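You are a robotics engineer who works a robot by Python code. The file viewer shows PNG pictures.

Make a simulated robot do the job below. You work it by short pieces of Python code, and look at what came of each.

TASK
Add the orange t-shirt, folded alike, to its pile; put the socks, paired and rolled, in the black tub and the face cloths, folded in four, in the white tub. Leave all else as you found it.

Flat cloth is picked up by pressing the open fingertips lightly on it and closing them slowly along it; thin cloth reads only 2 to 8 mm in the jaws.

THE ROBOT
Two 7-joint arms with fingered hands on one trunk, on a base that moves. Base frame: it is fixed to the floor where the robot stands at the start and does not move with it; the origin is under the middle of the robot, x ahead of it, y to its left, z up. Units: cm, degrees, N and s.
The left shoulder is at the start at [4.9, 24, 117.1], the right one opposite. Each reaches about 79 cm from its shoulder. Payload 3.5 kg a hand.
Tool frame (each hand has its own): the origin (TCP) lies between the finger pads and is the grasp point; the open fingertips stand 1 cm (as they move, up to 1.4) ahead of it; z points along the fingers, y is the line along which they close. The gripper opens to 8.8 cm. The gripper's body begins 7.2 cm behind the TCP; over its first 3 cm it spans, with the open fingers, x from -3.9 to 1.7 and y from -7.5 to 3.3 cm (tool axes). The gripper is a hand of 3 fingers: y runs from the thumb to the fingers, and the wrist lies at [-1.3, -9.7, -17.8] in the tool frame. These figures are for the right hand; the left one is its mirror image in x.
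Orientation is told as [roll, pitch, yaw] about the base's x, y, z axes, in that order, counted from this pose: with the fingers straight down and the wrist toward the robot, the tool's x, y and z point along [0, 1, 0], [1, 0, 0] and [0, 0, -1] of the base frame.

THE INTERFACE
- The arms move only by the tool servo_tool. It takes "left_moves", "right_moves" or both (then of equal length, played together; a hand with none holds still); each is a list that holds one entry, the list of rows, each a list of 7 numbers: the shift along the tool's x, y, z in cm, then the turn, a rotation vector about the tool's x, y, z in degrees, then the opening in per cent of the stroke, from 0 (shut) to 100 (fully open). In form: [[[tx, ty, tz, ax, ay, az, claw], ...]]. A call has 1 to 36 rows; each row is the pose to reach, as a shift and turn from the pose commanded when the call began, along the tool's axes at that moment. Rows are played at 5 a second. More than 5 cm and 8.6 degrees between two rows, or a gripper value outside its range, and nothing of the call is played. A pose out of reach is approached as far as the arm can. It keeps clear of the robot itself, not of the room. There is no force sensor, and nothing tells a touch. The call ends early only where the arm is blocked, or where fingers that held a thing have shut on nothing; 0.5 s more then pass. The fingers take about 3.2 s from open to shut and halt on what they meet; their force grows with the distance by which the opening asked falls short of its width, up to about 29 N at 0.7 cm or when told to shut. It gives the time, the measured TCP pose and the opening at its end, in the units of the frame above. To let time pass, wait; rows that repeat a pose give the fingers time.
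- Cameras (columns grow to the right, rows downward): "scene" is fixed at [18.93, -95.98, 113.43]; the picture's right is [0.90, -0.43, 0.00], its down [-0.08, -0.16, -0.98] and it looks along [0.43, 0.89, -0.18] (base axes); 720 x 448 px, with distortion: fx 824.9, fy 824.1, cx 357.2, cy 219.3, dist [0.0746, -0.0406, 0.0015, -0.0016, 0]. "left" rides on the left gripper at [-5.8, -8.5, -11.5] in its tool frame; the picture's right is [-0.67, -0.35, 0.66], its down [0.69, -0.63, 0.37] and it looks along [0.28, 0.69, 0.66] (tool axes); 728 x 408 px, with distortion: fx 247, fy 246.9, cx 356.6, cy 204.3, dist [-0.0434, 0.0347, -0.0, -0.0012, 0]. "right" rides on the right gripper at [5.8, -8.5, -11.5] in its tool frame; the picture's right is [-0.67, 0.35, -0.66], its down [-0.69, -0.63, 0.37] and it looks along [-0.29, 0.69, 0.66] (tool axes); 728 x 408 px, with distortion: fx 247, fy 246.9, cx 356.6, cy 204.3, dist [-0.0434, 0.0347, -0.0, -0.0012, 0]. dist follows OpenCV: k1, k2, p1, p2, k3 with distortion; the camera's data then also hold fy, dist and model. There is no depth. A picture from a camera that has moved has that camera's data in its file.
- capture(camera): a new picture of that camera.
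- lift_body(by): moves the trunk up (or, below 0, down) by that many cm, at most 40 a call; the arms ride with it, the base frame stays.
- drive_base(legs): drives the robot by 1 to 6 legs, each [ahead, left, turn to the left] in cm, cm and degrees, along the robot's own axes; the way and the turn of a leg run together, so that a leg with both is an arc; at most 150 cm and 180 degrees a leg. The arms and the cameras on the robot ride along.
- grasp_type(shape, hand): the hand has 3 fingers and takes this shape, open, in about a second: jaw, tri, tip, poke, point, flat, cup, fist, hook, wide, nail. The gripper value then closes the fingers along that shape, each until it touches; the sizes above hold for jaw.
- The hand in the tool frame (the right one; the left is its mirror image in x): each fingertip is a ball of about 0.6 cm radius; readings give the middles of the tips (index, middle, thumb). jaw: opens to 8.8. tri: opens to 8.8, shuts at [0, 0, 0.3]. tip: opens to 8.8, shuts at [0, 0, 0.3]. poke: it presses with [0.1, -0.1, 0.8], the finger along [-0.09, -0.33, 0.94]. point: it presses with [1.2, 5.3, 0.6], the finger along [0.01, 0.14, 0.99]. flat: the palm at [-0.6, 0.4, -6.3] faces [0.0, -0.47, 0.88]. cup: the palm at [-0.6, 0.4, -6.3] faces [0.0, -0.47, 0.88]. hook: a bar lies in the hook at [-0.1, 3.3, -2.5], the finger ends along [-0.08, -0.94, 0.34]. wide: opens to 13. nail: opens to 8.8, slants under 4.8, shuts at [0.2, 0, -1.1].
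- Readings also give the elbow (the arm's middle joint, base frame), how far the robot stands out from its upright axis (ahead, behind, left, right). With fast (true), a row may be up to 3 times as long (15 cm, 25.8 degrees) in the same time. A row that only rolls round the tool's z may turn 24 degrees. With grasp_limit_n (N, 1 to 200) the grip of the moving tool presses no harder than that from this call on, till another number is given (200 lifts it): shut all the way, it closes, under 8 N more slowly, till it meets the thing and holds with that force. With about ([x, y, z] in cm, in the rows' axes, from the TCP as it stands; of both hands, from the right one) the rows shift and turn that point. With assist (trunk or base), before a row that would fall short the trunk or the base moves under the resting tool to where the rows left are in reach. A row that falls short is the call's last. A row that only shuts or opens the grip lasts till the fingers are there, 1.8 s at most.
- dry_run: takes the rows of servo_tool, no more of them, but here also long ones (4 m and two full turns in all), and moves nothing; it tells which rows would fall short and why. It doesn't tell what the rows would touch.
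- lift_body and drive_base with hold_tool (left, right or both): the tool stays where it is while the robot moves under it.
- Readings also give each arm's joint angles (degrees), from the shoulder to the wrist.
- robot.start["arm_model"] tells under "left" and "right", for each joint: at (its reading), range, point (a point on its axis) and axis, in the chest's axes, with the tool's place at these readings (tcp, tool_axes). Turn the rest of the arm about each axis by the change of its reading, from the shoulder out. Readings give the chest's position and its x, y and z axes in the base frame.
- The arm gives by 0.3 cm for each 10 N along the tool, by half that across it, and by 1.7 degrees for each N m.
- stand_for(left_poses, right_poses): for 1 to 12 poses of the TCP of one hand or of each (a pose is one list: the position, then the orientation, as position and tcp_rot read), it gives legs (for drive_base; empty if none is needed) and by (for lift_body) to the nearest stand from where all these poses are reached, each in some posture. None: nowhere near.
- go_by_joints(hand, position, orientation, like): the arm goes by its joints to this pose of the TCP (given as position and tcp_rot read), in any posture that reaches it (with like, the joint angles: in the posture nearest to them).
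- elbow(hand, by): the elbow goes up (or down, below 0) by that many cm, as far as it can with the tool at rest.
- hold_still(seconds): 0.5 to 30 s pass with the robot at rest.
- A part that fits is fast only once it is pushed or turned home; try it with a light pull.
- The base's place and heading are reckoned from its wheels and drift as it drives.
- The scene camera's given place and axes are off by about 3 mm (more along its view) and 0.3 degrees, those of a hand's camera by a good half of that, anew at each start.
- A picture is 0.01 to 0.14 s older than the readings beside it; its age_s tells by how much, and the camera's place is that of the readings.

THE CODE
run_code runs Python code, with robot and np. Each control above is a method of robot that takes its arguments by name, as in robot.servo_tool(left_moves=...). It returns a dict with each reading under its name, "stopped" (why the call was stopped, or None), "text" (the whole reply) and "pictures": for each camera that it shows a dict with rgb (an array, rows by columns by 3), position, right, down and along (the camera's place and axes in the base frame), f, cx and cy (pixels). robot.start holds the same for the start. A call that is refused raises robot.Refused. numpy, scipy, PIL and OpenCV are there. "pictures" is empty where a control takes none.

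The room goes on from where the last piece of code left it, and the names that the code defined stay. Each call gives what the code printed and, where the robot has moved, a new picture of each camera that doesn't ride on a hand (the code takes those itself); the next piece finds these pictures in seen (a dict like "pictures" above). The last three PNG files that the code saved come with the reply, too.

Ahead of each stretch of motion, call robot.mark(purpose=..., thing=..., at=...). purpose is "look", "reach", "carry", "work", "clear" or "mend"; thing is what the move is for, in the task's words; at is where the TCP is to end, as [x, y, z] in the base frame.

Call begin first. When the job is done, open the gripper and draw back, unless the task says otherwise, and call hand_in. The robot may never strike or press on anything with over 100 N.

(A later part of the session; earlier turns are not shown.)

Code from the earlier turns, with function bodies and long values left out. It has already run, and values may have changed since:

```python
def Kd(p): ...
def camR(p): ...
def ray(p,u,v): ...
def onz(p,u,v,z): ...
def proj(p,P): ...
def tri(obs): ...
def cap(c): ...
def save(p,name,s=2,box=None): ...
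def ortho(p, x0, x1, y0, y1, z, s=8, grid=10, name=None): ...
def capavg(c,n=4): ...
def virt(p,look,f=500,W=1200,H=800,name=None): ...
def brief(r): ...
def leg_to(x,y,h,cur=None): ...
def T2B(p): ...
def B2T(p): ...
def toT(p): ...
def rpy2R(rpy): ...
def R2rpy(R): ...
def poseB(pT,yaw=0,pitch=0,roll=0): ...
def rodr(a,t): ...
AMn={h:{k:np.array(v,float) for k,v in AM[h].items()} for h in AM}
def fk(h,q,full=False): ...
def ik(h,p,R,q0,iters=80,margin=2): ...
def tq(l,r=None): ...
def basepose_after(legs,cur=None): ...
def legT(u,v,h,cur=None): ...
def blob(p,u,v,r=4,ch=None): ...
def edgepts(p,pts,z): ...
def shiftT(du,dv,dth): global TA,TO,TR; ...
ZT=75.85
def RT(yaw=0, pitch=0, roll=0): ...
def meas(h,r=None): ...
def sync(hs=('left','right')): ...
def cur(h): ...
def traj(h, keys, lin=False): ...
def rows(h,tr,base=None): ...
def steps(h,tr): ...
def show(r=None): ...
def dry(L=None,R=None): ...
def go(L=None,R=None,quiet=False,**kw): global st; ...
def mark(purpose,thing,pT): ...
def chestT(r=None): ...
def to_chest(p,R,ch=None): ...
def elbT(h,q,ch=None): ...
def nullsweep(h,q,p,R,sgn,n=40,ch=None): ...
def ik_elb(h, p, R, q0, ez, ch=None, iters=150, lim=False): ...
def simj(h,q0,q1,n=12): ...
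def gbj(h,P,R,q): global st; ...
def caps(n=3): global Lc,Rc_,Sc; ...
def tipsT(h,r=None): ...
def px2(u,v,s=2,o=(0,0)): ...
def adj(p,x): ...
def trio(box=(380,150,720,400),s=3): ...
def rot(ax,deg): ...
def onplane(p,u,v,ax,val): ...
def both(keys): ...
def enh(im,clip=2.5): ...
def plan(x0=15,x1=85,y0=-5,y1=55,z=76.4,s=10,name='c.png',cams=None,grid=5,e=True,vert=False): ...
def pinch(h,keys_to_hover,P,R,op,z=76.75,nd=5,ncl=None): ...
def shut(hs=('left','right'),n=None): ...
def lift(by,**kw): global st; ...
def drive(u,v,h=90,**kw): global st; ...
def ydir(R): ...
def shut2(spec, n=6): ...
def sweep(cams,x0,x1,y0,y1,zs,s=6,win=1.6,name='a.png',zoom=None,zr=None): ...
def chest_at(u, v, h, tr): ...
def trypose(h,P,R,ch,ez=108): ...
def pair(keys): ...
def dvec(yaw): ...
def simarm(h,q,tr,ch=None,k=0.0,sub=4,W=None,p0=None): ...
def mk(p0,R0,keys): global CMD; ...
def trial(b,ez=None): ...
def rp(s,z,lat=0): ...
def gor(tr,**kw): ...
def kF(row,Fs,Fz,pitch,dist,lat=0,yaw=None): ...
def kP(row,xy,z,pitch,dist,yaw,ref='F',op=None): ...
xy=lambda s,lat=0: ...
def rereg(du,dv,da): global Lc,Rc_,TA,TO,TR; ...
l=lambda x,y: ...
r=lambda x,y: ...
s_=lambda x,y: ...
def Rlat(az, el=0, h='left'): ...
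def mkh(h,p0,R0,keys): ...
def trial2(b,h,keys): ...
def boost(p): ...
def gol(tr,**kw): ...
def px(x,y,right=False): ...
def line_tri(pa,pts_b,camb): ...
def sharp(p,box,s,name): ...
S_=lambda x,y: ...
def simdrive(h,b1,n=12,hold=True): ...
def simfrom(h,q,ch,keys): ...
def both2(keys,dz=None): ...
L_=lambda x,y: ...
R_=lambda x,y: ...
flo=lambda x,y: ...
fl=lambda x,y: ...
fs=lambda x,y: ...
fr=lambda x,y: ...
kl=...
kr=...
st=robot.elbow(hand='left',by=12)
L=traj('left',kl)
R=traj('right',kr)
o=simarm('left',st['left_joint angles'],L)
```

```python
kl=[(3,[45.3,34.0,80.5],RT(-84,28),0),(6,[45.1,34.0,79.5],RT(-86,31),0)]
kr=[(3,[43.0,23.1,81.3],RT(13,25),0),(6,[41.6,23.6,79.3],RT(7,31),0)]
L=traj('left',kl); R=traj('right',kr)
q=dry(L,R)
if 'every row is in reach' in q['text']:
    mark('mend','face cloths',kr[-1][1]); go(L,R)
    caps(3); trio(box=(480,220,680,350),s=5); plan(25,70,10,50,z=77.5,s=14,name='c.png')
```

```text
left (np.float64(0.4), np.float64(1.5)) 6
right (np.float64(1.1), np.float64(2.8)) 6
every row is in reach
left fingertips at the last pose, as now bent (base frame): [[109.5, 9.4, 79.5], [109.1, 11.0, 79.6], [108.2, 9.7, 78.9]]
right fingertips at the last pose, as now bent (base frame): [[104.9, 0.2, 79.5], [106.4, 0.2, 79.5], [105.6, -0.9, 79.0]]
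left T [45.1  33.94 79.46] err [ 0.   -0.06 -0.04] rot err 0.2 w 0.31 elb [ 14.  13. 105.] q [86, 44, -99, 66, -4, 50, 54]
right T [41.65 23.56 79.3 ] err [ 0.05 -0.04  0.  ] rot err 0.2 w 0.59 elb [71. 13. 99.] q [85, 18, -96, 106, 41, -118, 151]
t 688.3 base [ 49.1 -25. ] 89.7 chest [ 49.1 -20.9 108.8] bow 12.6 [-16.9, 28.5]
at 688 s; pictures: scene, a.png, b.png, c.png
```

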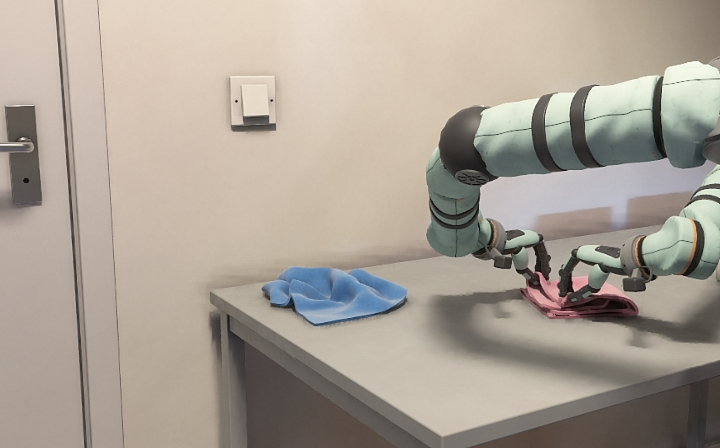

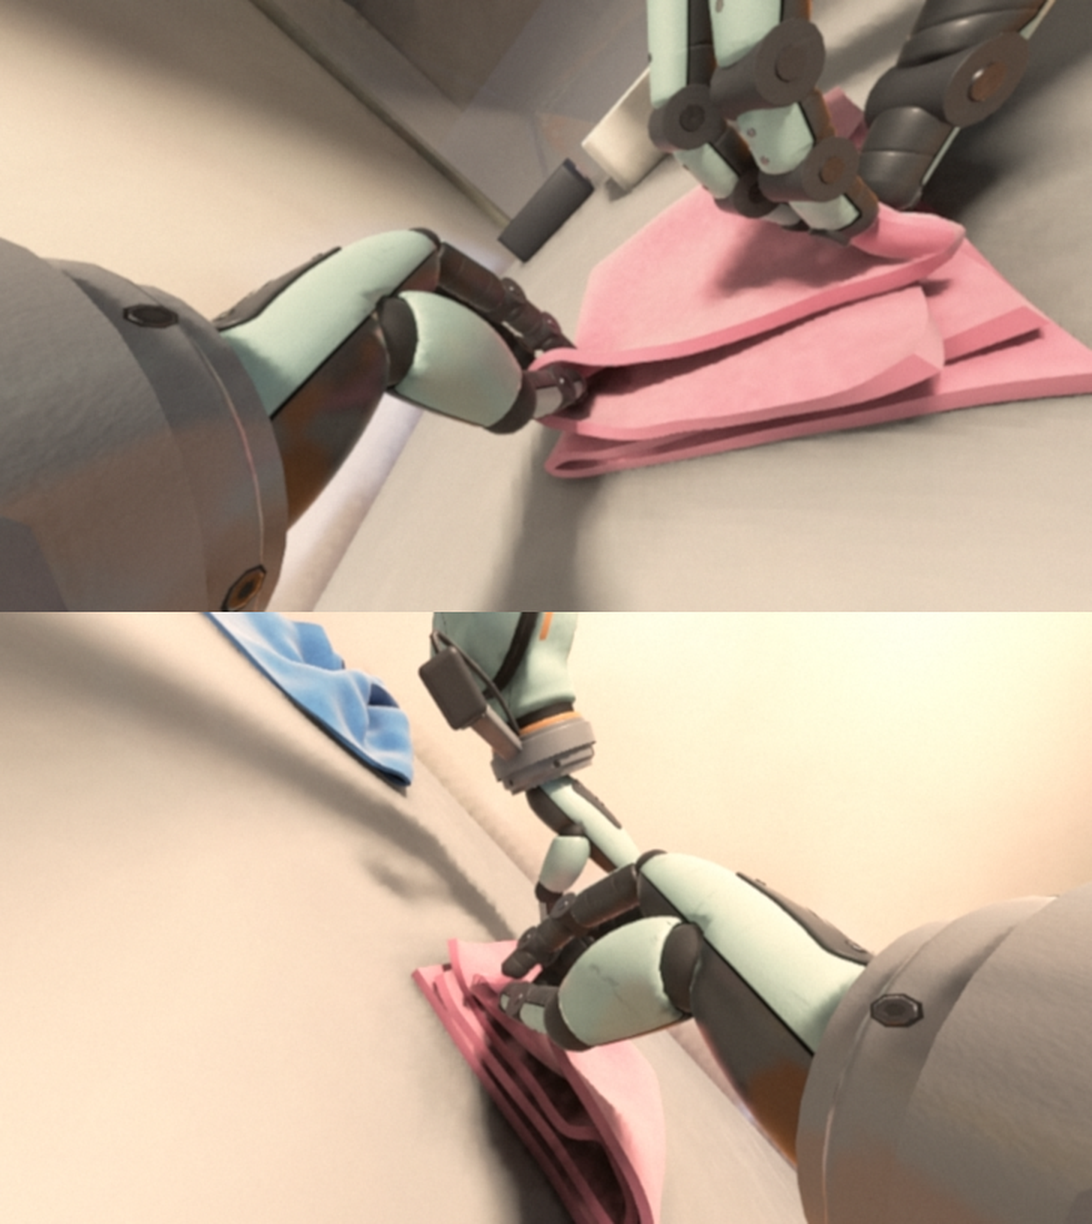

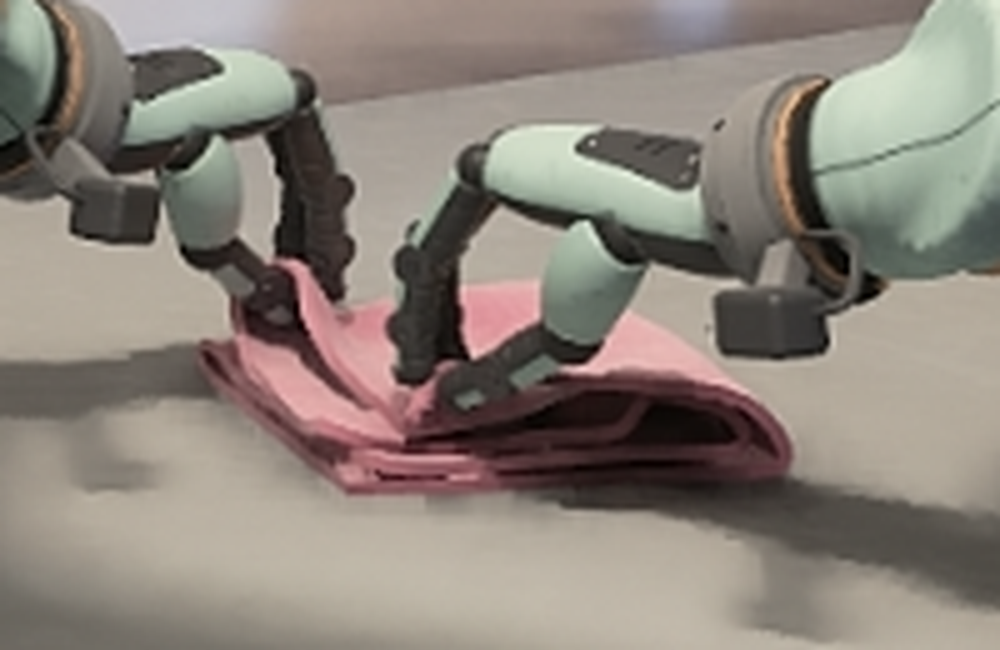

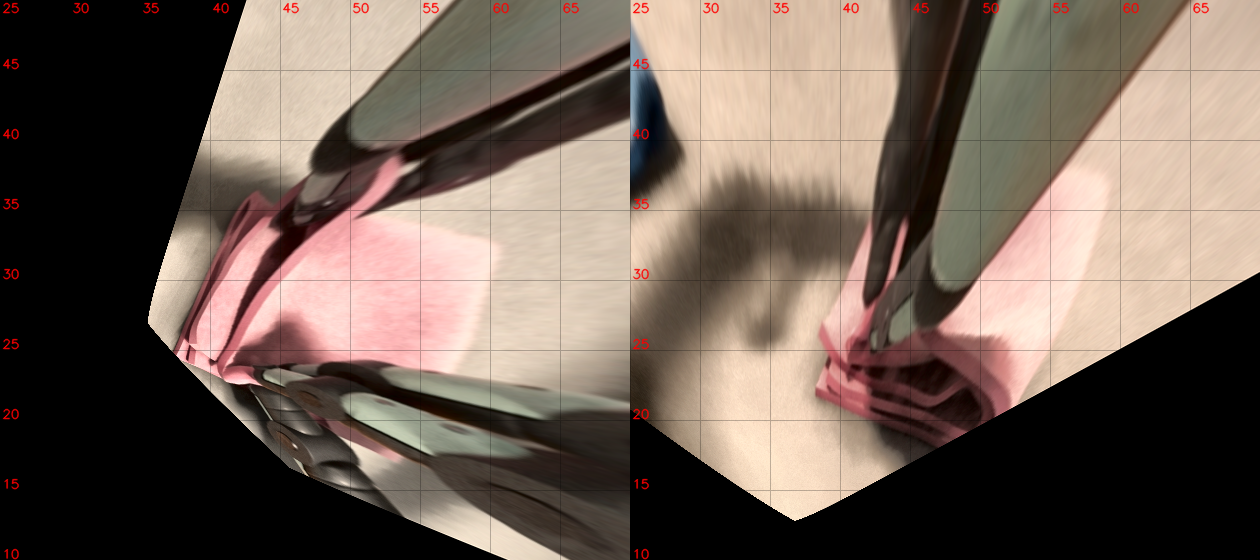

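```python
tl=tipsT('left')[2]; tr_=tipsT('right')[2]; print(tl,tr_)
e1=np.array([0.927,-0.375]); e2=np.array([0.375,0.927])
zl=tl[2]-ZT; zr=tr_[2]-ZT
kl=[kP(4,tl[:2],zl-0.1,34,3.6,-86,ref='T'),kP(7,tl[:2]-2*e1,zl,38,3.8,-86,ref='T'),kP(10,tl[:2]-5*e1,zl+0.6,36,3.8,-84,ref='T'),(14,[36,34,85],RT(-66,24),32),(22,[26,26,94],RT(-25,12),32)]
kr=[(9,None,None,0),kP(13,tr_[:2]+[0,-0.2],zr-0.1,33,3.4,7,ref='T'),kP(16,tr_[:2]+[-0.3,-2.0],zr+0.1,33,4.0,7,ref='T'),(19,[42,20.5,83],RT(4,22),38),(22,[44,21,87],RT(0,10),38)]
L=traj('left',kl); R=traj('right',kr)
q=dry(L,R)
o=simarm('left',st['left_joint angles'],L); print([x[1].round(0).tolist() for x in o[::3]],o[-1][0].round(0))
if 'every row is in reach' in q['text']:
    mark('clear','face cloths',kr[-1][1]); go(L,R)
    caps(3); trio(box=(480,220,680,350),s=5); plan(25,70,10,50,z=77.5,s=14,name='c.png')
```

```text
[44.54332767 33.713699   78.90326011] [41.62496731 23.2974979  79.0209183 ]
left (np.float64(2.2), np.float64(5.4)) 22
right (np.float64(1.7), np.float64(4.2)) 22
every row is in reach
left fingertips at the last pose, as now bent (base frame): [[90.8, 1.7, 93.8], [89.2, 2.0, 93.9], [89.9, 0.5, 93.7]]
right fingertips at the last pose, as now bent (base frame): [[107.5, -2.2, 86.9], [109.0, -2.4, 86.9], [108.1, -3.5, 86.8]]
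[[15.0, 13.0, 104.0], [15.0, 13.0, 104.0], [14.0, 12.0, 103.0], [13.0, 12.0, 104.0], [8.0, 9.0, 110.0], [5.0, 6.0, 115.0], [3.0, 2.0, 121.0], [3.0, -2.0, 126.0]] [ 147.   84. -147.  129.   39.  -23.   93.]
left T [26.05 25.93 94.02] err [ 0.05 -0.07  0.02] rot err 0.2 w 2.8 elb [  3.  -3. 125.] q [146, 86, -147, 129, 44, -25, 88]
right T [44.1  20.87 86.98] err [ 0.1  -0.13 -0.02] rot err 0.3 w 3.33 elb [ 74.  14. 100.] q [82, 22, -70, 116, 78, -138, 148]
t 693.8 base [ 49.1 -25. ] 89.7 chest [ 49.  -20.9 108.8] bow 12.6 [-16.9, 28.5]
at 694 s; pictures: scene, a.png, b.png, c.png
```

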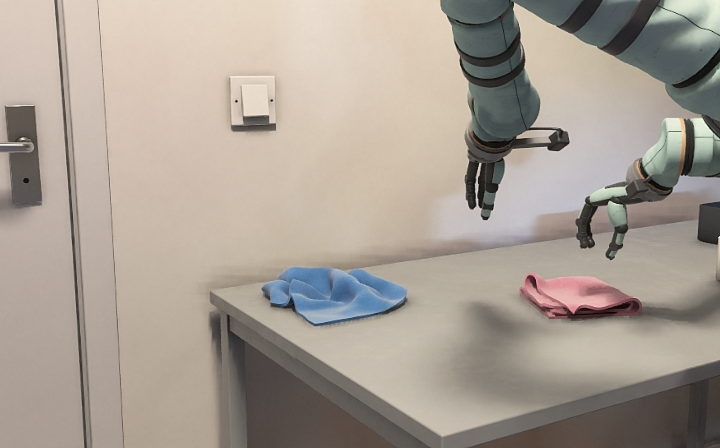

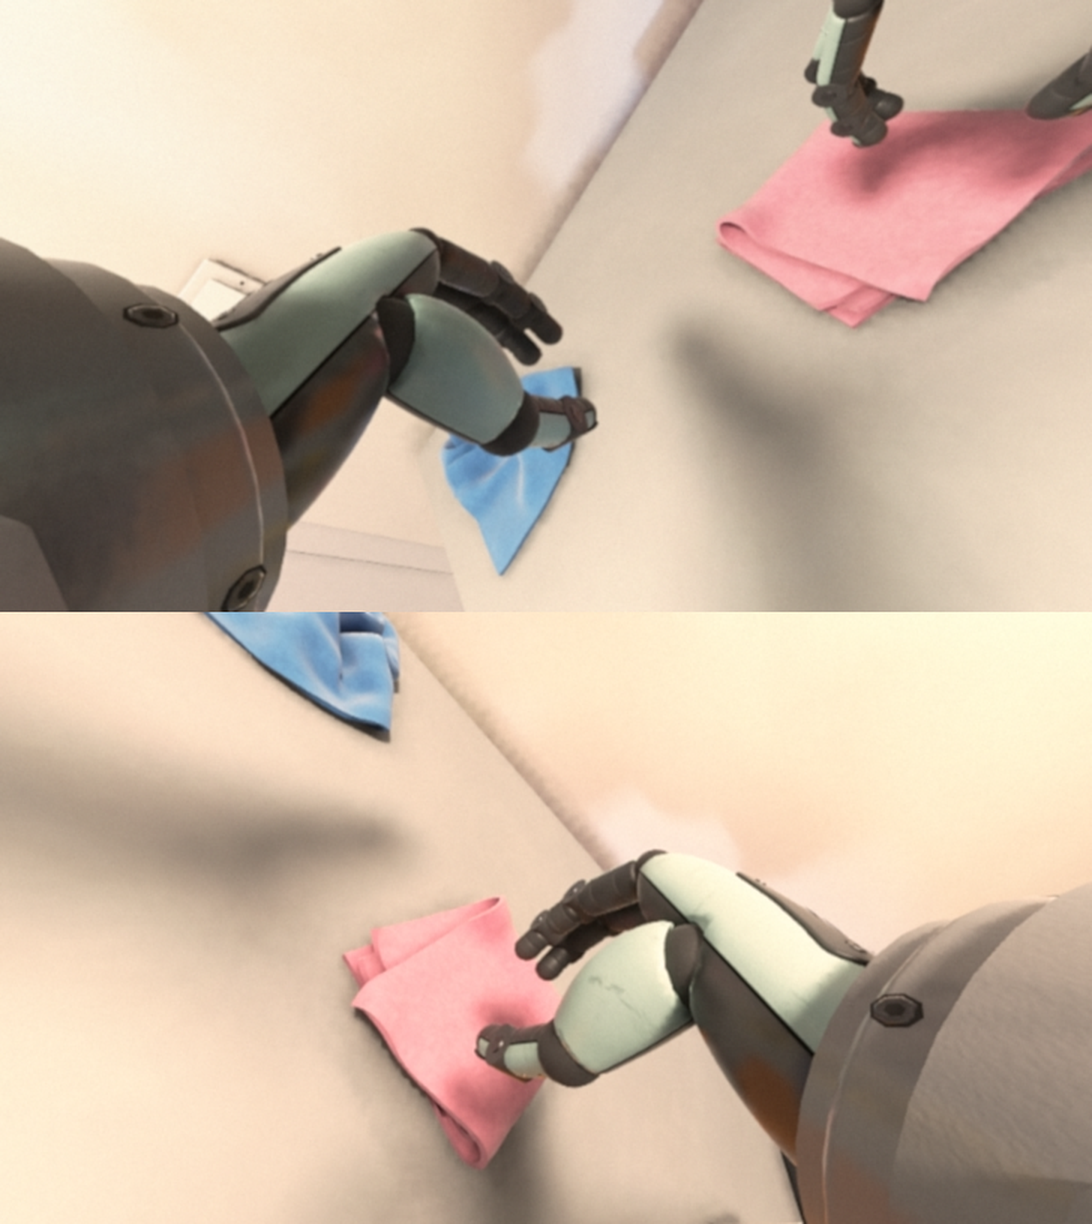

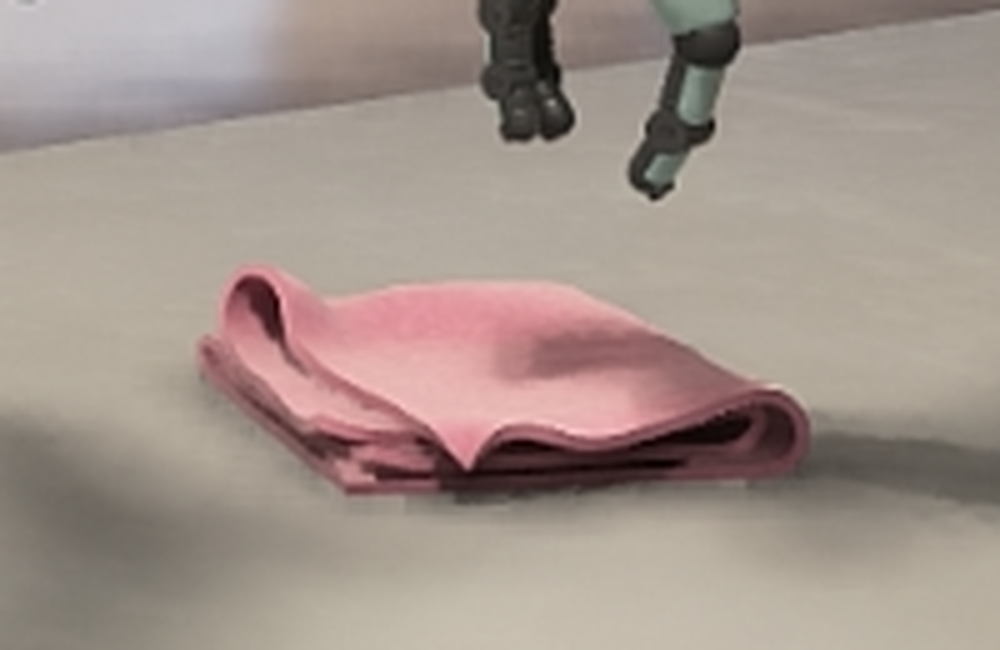

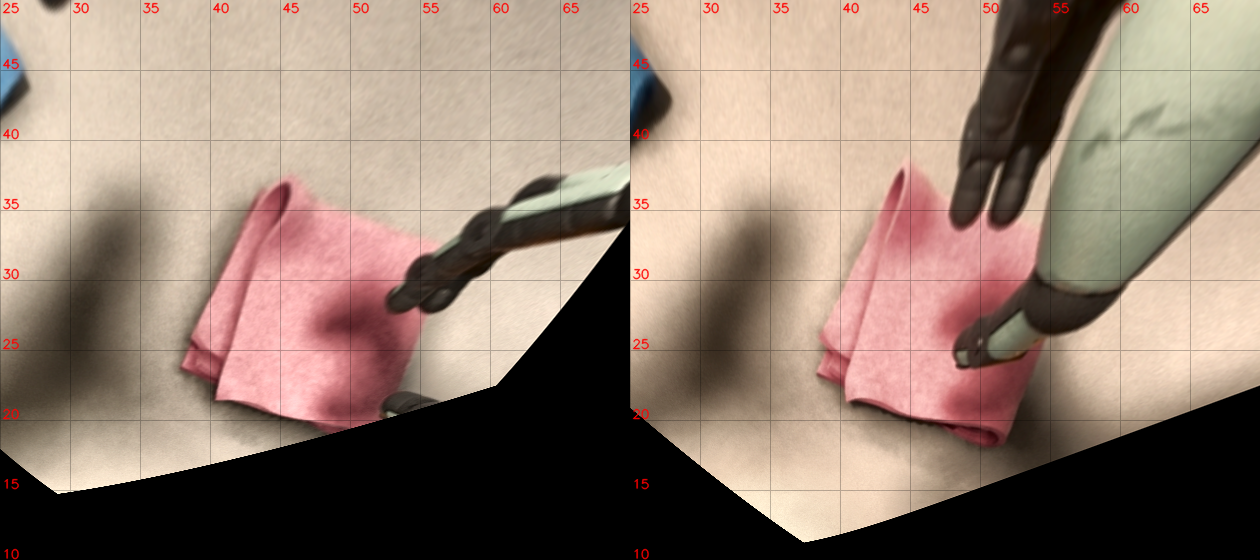

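```python
print(AMn['right']['range'].round(0).tolist())
kr=[(4,[46.4,24.6,82.5],RT(0,3),38),(7,[46.8,25.8,79.4],RT(0,0),38),(9,[46.8,25.8,78.25],RT(0,0),38),(10,[46.8,25.8,78.2],RT(0,0),38),(17,[47.3,23.1,78.2],RT(23,0),38)]
R=traj('right',kr)
q=dry(None,R)
if 'every row is in reach' in q['text']:
    mark('carry','face cloths',kr[-1][1]); gor(R)
    caps(3); trio(box=(480,220,680,350),s=5); plan(25,70,5,45,z=77,s=14,name='c.png')
```

```text
[[-66.0, 170.0], [-23.0, 147.0], [-147.0, 147.0], [2.0, 144.0], [-164.0, 164.0], [-164.0, 164.0], [-172.0, 172.0]]
right (np.float64(1.8), np.float64(3.3)) 17
every row is in reach
right fingertips at the last pose, as now bent (base frame): [[109.9, 0.9, 77.9], [111.2, 1.5, 77.9], [112.4, -3.0, 78.0]]
steps (np.float64(1.8), np.float64(3.3)) lowest elbow [76. 12. 96.] max err 0.00 qend [ 73.  34. -72. 110.  58. -90.  97.]
left T [26.06 25.92 94.03] err [ 0.06 -0.08  0.03] rot err 0.2 w 2.8 elb [  3.  -3. 126.] q [145, 86, -147, 129, 44, -25, 88]
right T [47.41 22.94 78.32] err [ 0.11 -0.16  0.12] rot err 0.3 w 3.47 elb [81. 11. 97.] q [73, 34, -72, 111, 58, -91, 98]
t 697.7 base [ 49.1 -25. ] 89.7 chest [ 49.1 -21.  108.9] bow 12.5 [-16.9, 28.5]
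at 698 s; pictures: scene, a.png, b.png, c.png
```

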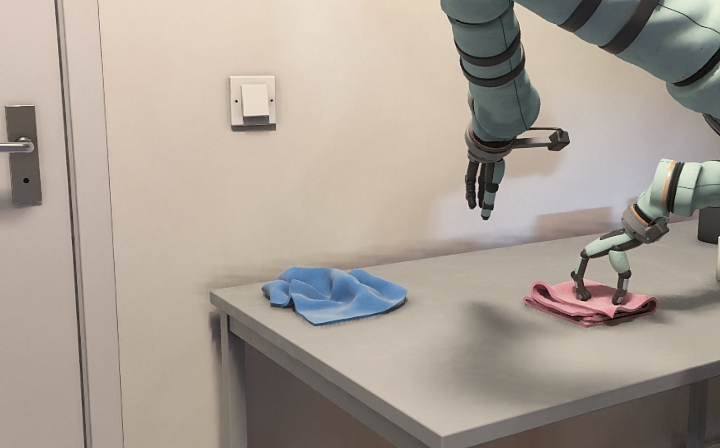

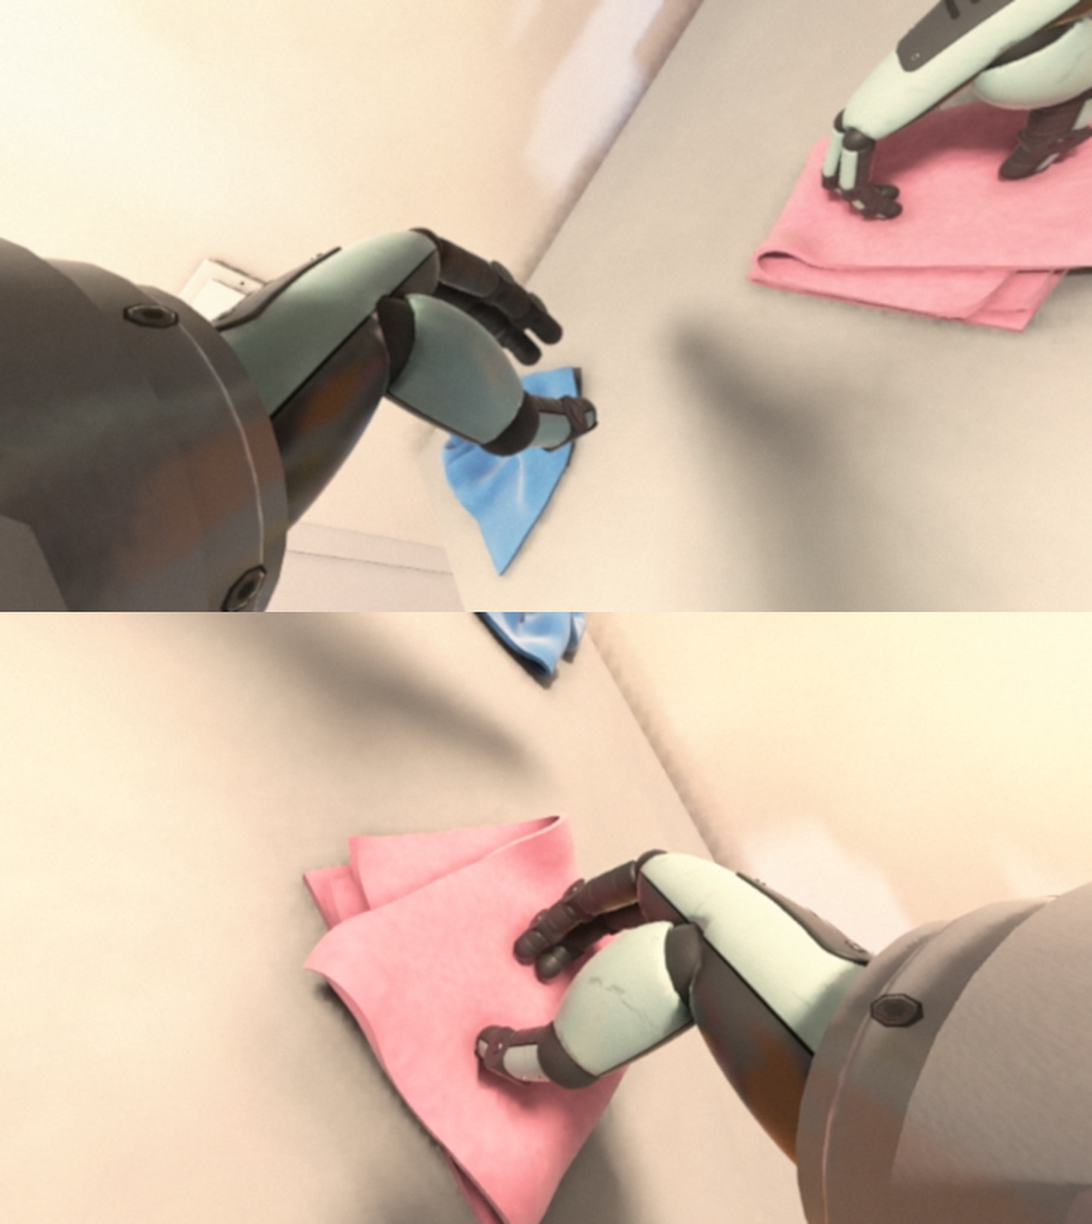

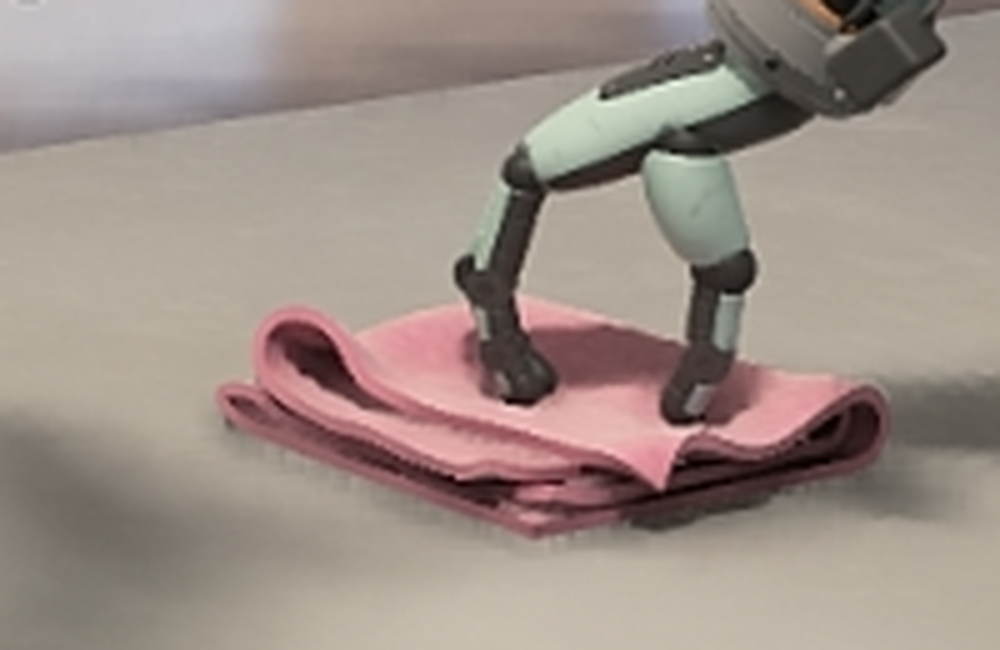

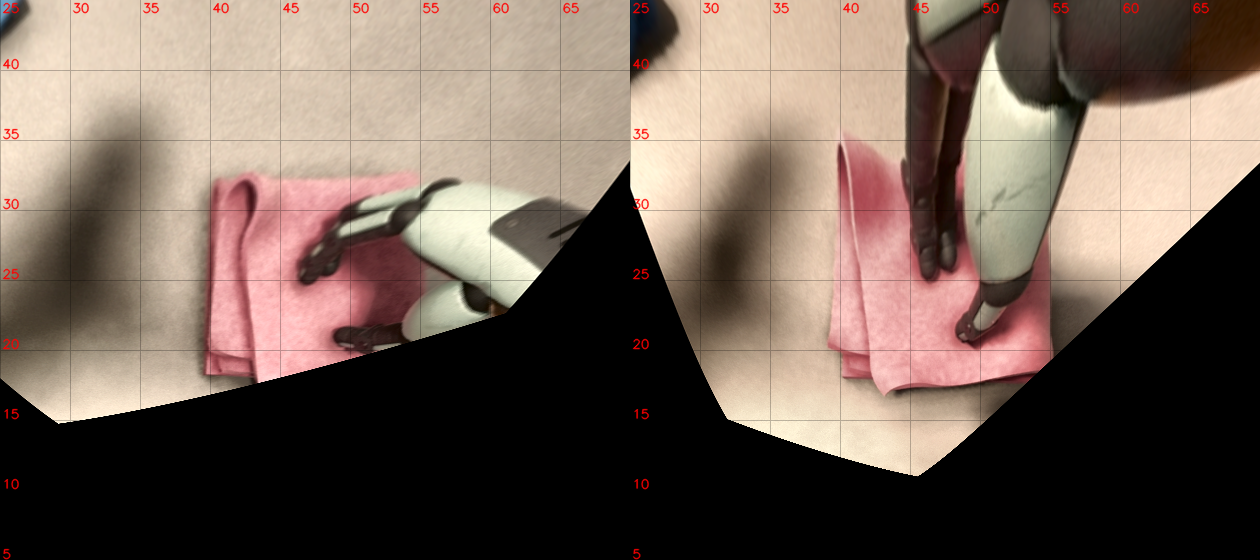

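```python
mark('carry','face cloths',[47.4,1.9,78.3])
drive(49.0,-46.0,90); show()
caps(3); trio(box=(540,240,720,380),s=5); plan(30,65,-12,25,z=76.2,s=16,name='c.png')
```

```text
left T [25.78  4.73 94.04] err [0. 0. 0.] rot err 0.0 w 2.8 elb [  2. -24. 126.] q [145, 86, -147, 129, 44, -25, 88]
right T [47.11  1.89 78.27] err [0. 0. 0.] rot err 0.0 w 2.63 elb [ 81. -10.  97.] q [73, 34, -72, 110, 58, -91, 98]
t 705.4 base [ 49.1 -45.9] 89.9 chest [ 49.  -42.1 108.9] bow 12.4 [-17.0, 28.5]
at 705 s; pictures: scene, a.png, b.png, c.png
```

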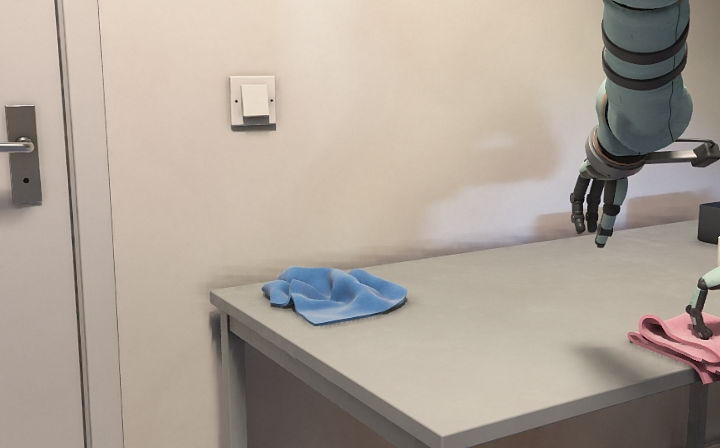

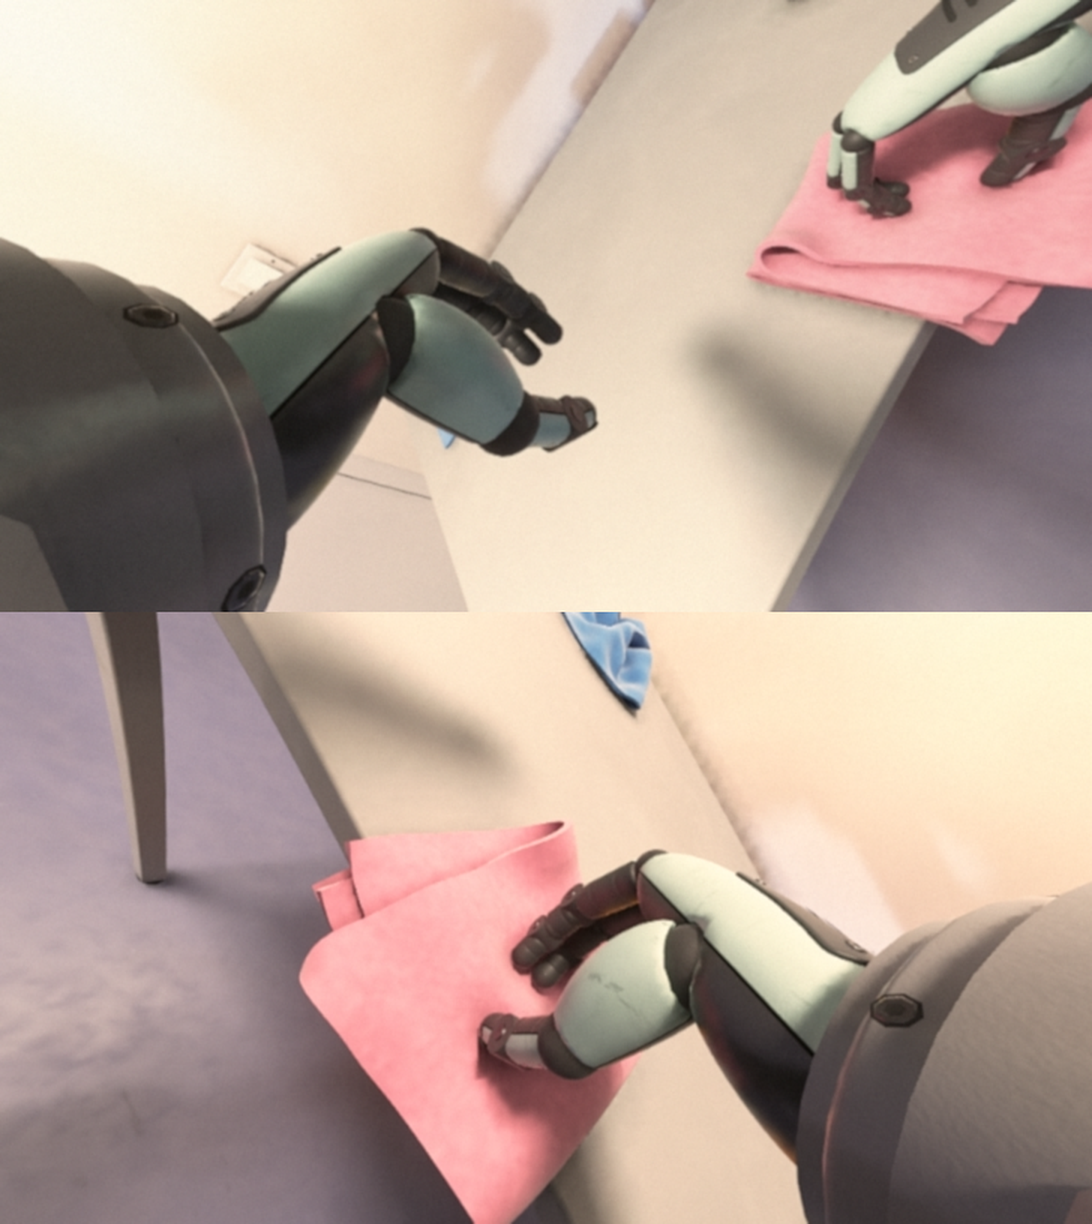

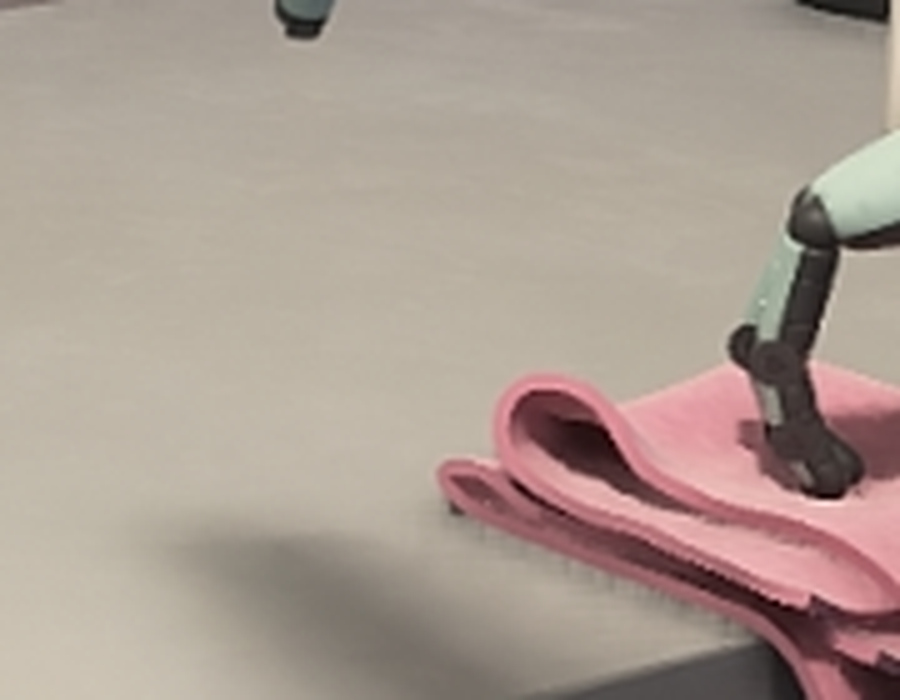

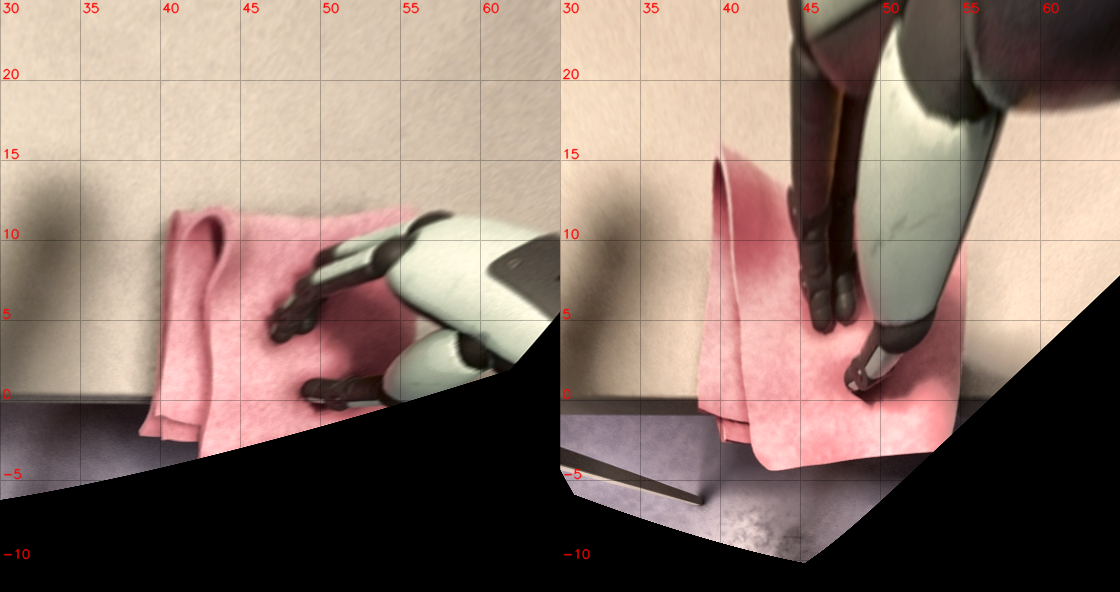

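```python
U=47.0
kr=[(3,[47.1,1.5,81.0],RT(21,4),45),kP(8,(U,-6.0),3.6,30,7.0,12,ref='T'),kP(13,(U,-6.3),-1.8,54,7.8,6,ref='T'),kP(16,(U,-3.8),-3.6,62,7.8,4,ref='T'),kP(19,(U,-0.9),-3.5,68,7.2,4,ref='T')]
R=traj('right',kr)
q=dry(None,R)
if 'every row is in reach' in q['text']:
    mark('reach','face cloths',kr[-1][1]); gor(R)
    caps(3); trio(box=(540,240,720,420),s=5); print(tipsT('right').round(1))
```

```text
right (np.float64(1.3), np.float64(5.5)) 19
every row is in reach
right fingertips at the last pose, as now bent (base frame): [[111.1, -22.8, 77.4], [112.5, -22.7, 77.4], [111.6, -24.2, 74.0]]
steps (np.float64(1.3), np.float64(5.5)) lowest elbow [ 76. -17.  86.] max err 0.00 qend [  55.   17.  -99.   90.  -16. -128.  155.]
left T [25.77  4.78 94.01] err [-0.01  0.05 -0.03] rot err 0.0 w 2.8 elb [  2. -24. 126.] q [144, 86, -147, 129, 44, -25, 88]
right T [46.87  0.2  75.81] err [-0.06  0.03  0.01] rot err 0.3 w 5.94 elb [ 75. -17.  86.] q [54, 17, -98, 91, -18, -127, 154]
t 709.6 base [ 49.1 -45.9] 89.9 chest [ 49.  -42.1 108.9] bow 12.4 [-17.0, 28.5]
[[46.2  1.8 79. ]
 [47.8  1.9 79. ]
 [46.9 -1.  72.2]]
at 710 s; pictures: scene, a.png, b.png
```

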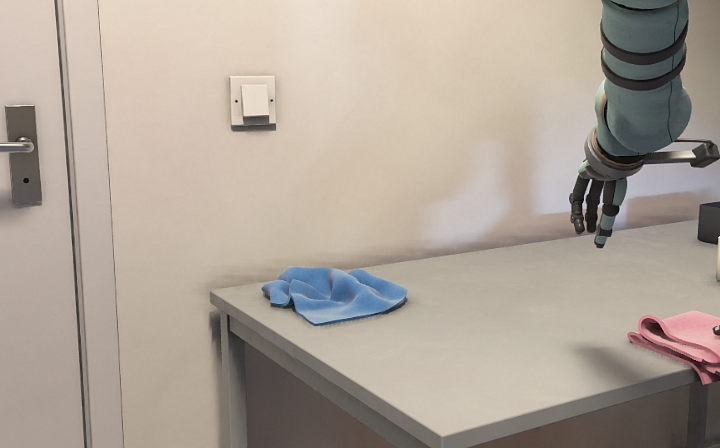

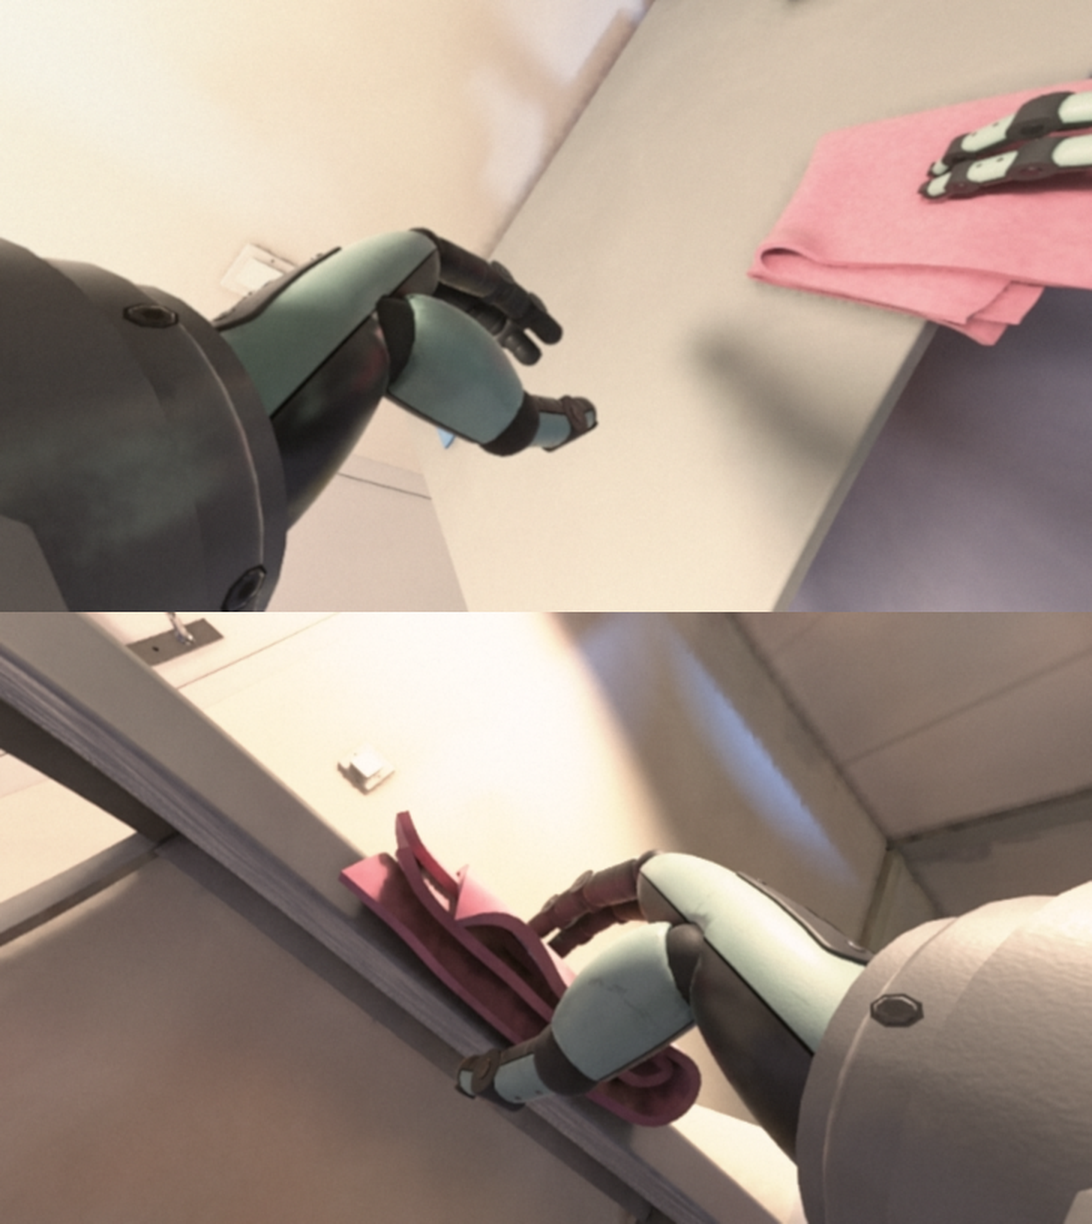

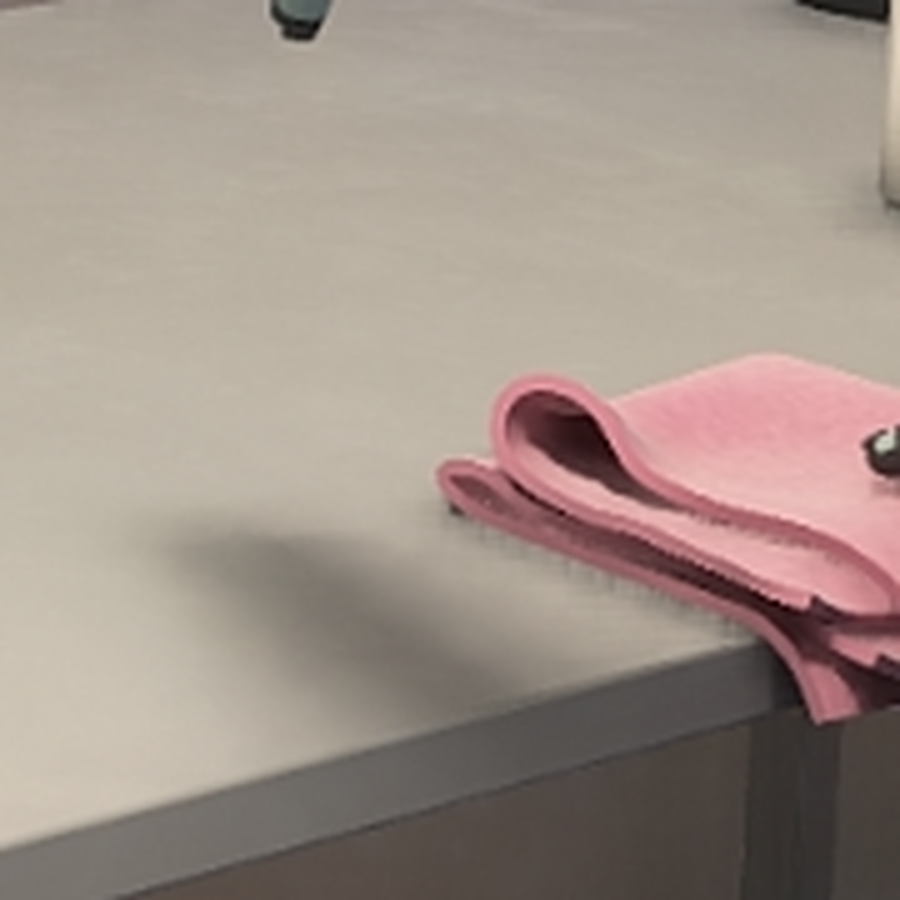

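```python
kr=[kP(4,(U,-0.8),-0.6,66,5.2,4,ref='T'),kP(7,(U,-0.8),1.0,64,4.8,4,ref='T'),kP(11,(U,0.9),1.3,62,4.4,4,ref='T'),kP(15,(U,0.9),1.3,62,2.8,4,ref='T'),kP(18,(U,0.9),1.3,62,2.5,4,ref='T',op=0),kP(20,(U,0.9),1.3,62,2.5,4,ref='T',op=0)]
R=traj('right',kr)
q=dry(None,R)
if 'every row is in reach' in q['text']:
    mark('reach','face cloths',kr[-1][1]); gor(R,grasp_limit_n=14)
    caps(3); trio(box=(540,240,720,420),s=5); print(tipsT('right').round(1))
```

```text
right (np.float64(0.6), np.float64(0.7)) 20
every row is in reach
right fingertips at the last pose, as now bent (base frame): [[111.0, -20.8, 81.4], [112.5, -20.6, 81.4], [111.8, -24.2, 75.0]]
steps (np.float64(0.6), np.float64(0.7)) lowest elbow [ 75. -17.  86.] max err 0.00 qend [  58.   20.  -95.  100.  -11. -125.  148.]
left T [25.78  4.77 94.02] err [ 0.    0.04 -0.02] rot err 0.0 w 2.8 elb [  2. -24. 126.] q [145, 86, -147, 129, 44, -25, 88]
right T [46.98  1.22 78.42] err [ 0.   -0.    0.03] rot err 0.3 w 1.34 elb [ 77. -15.  88.] q [58, 21, -94, 101, -11, -125, 147]
t 713.9 base [ 49.1 -45.9] 89.9 chest [ 49.  -42.1 108.9] bow 12.4 [-17.0, 28.5]
[[46.4  2.  79.2]
 [47.8  2.  79.4]
 [46.9  1.  77.6]]
at 714 s; pictures: scene, a.png, b.png
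```

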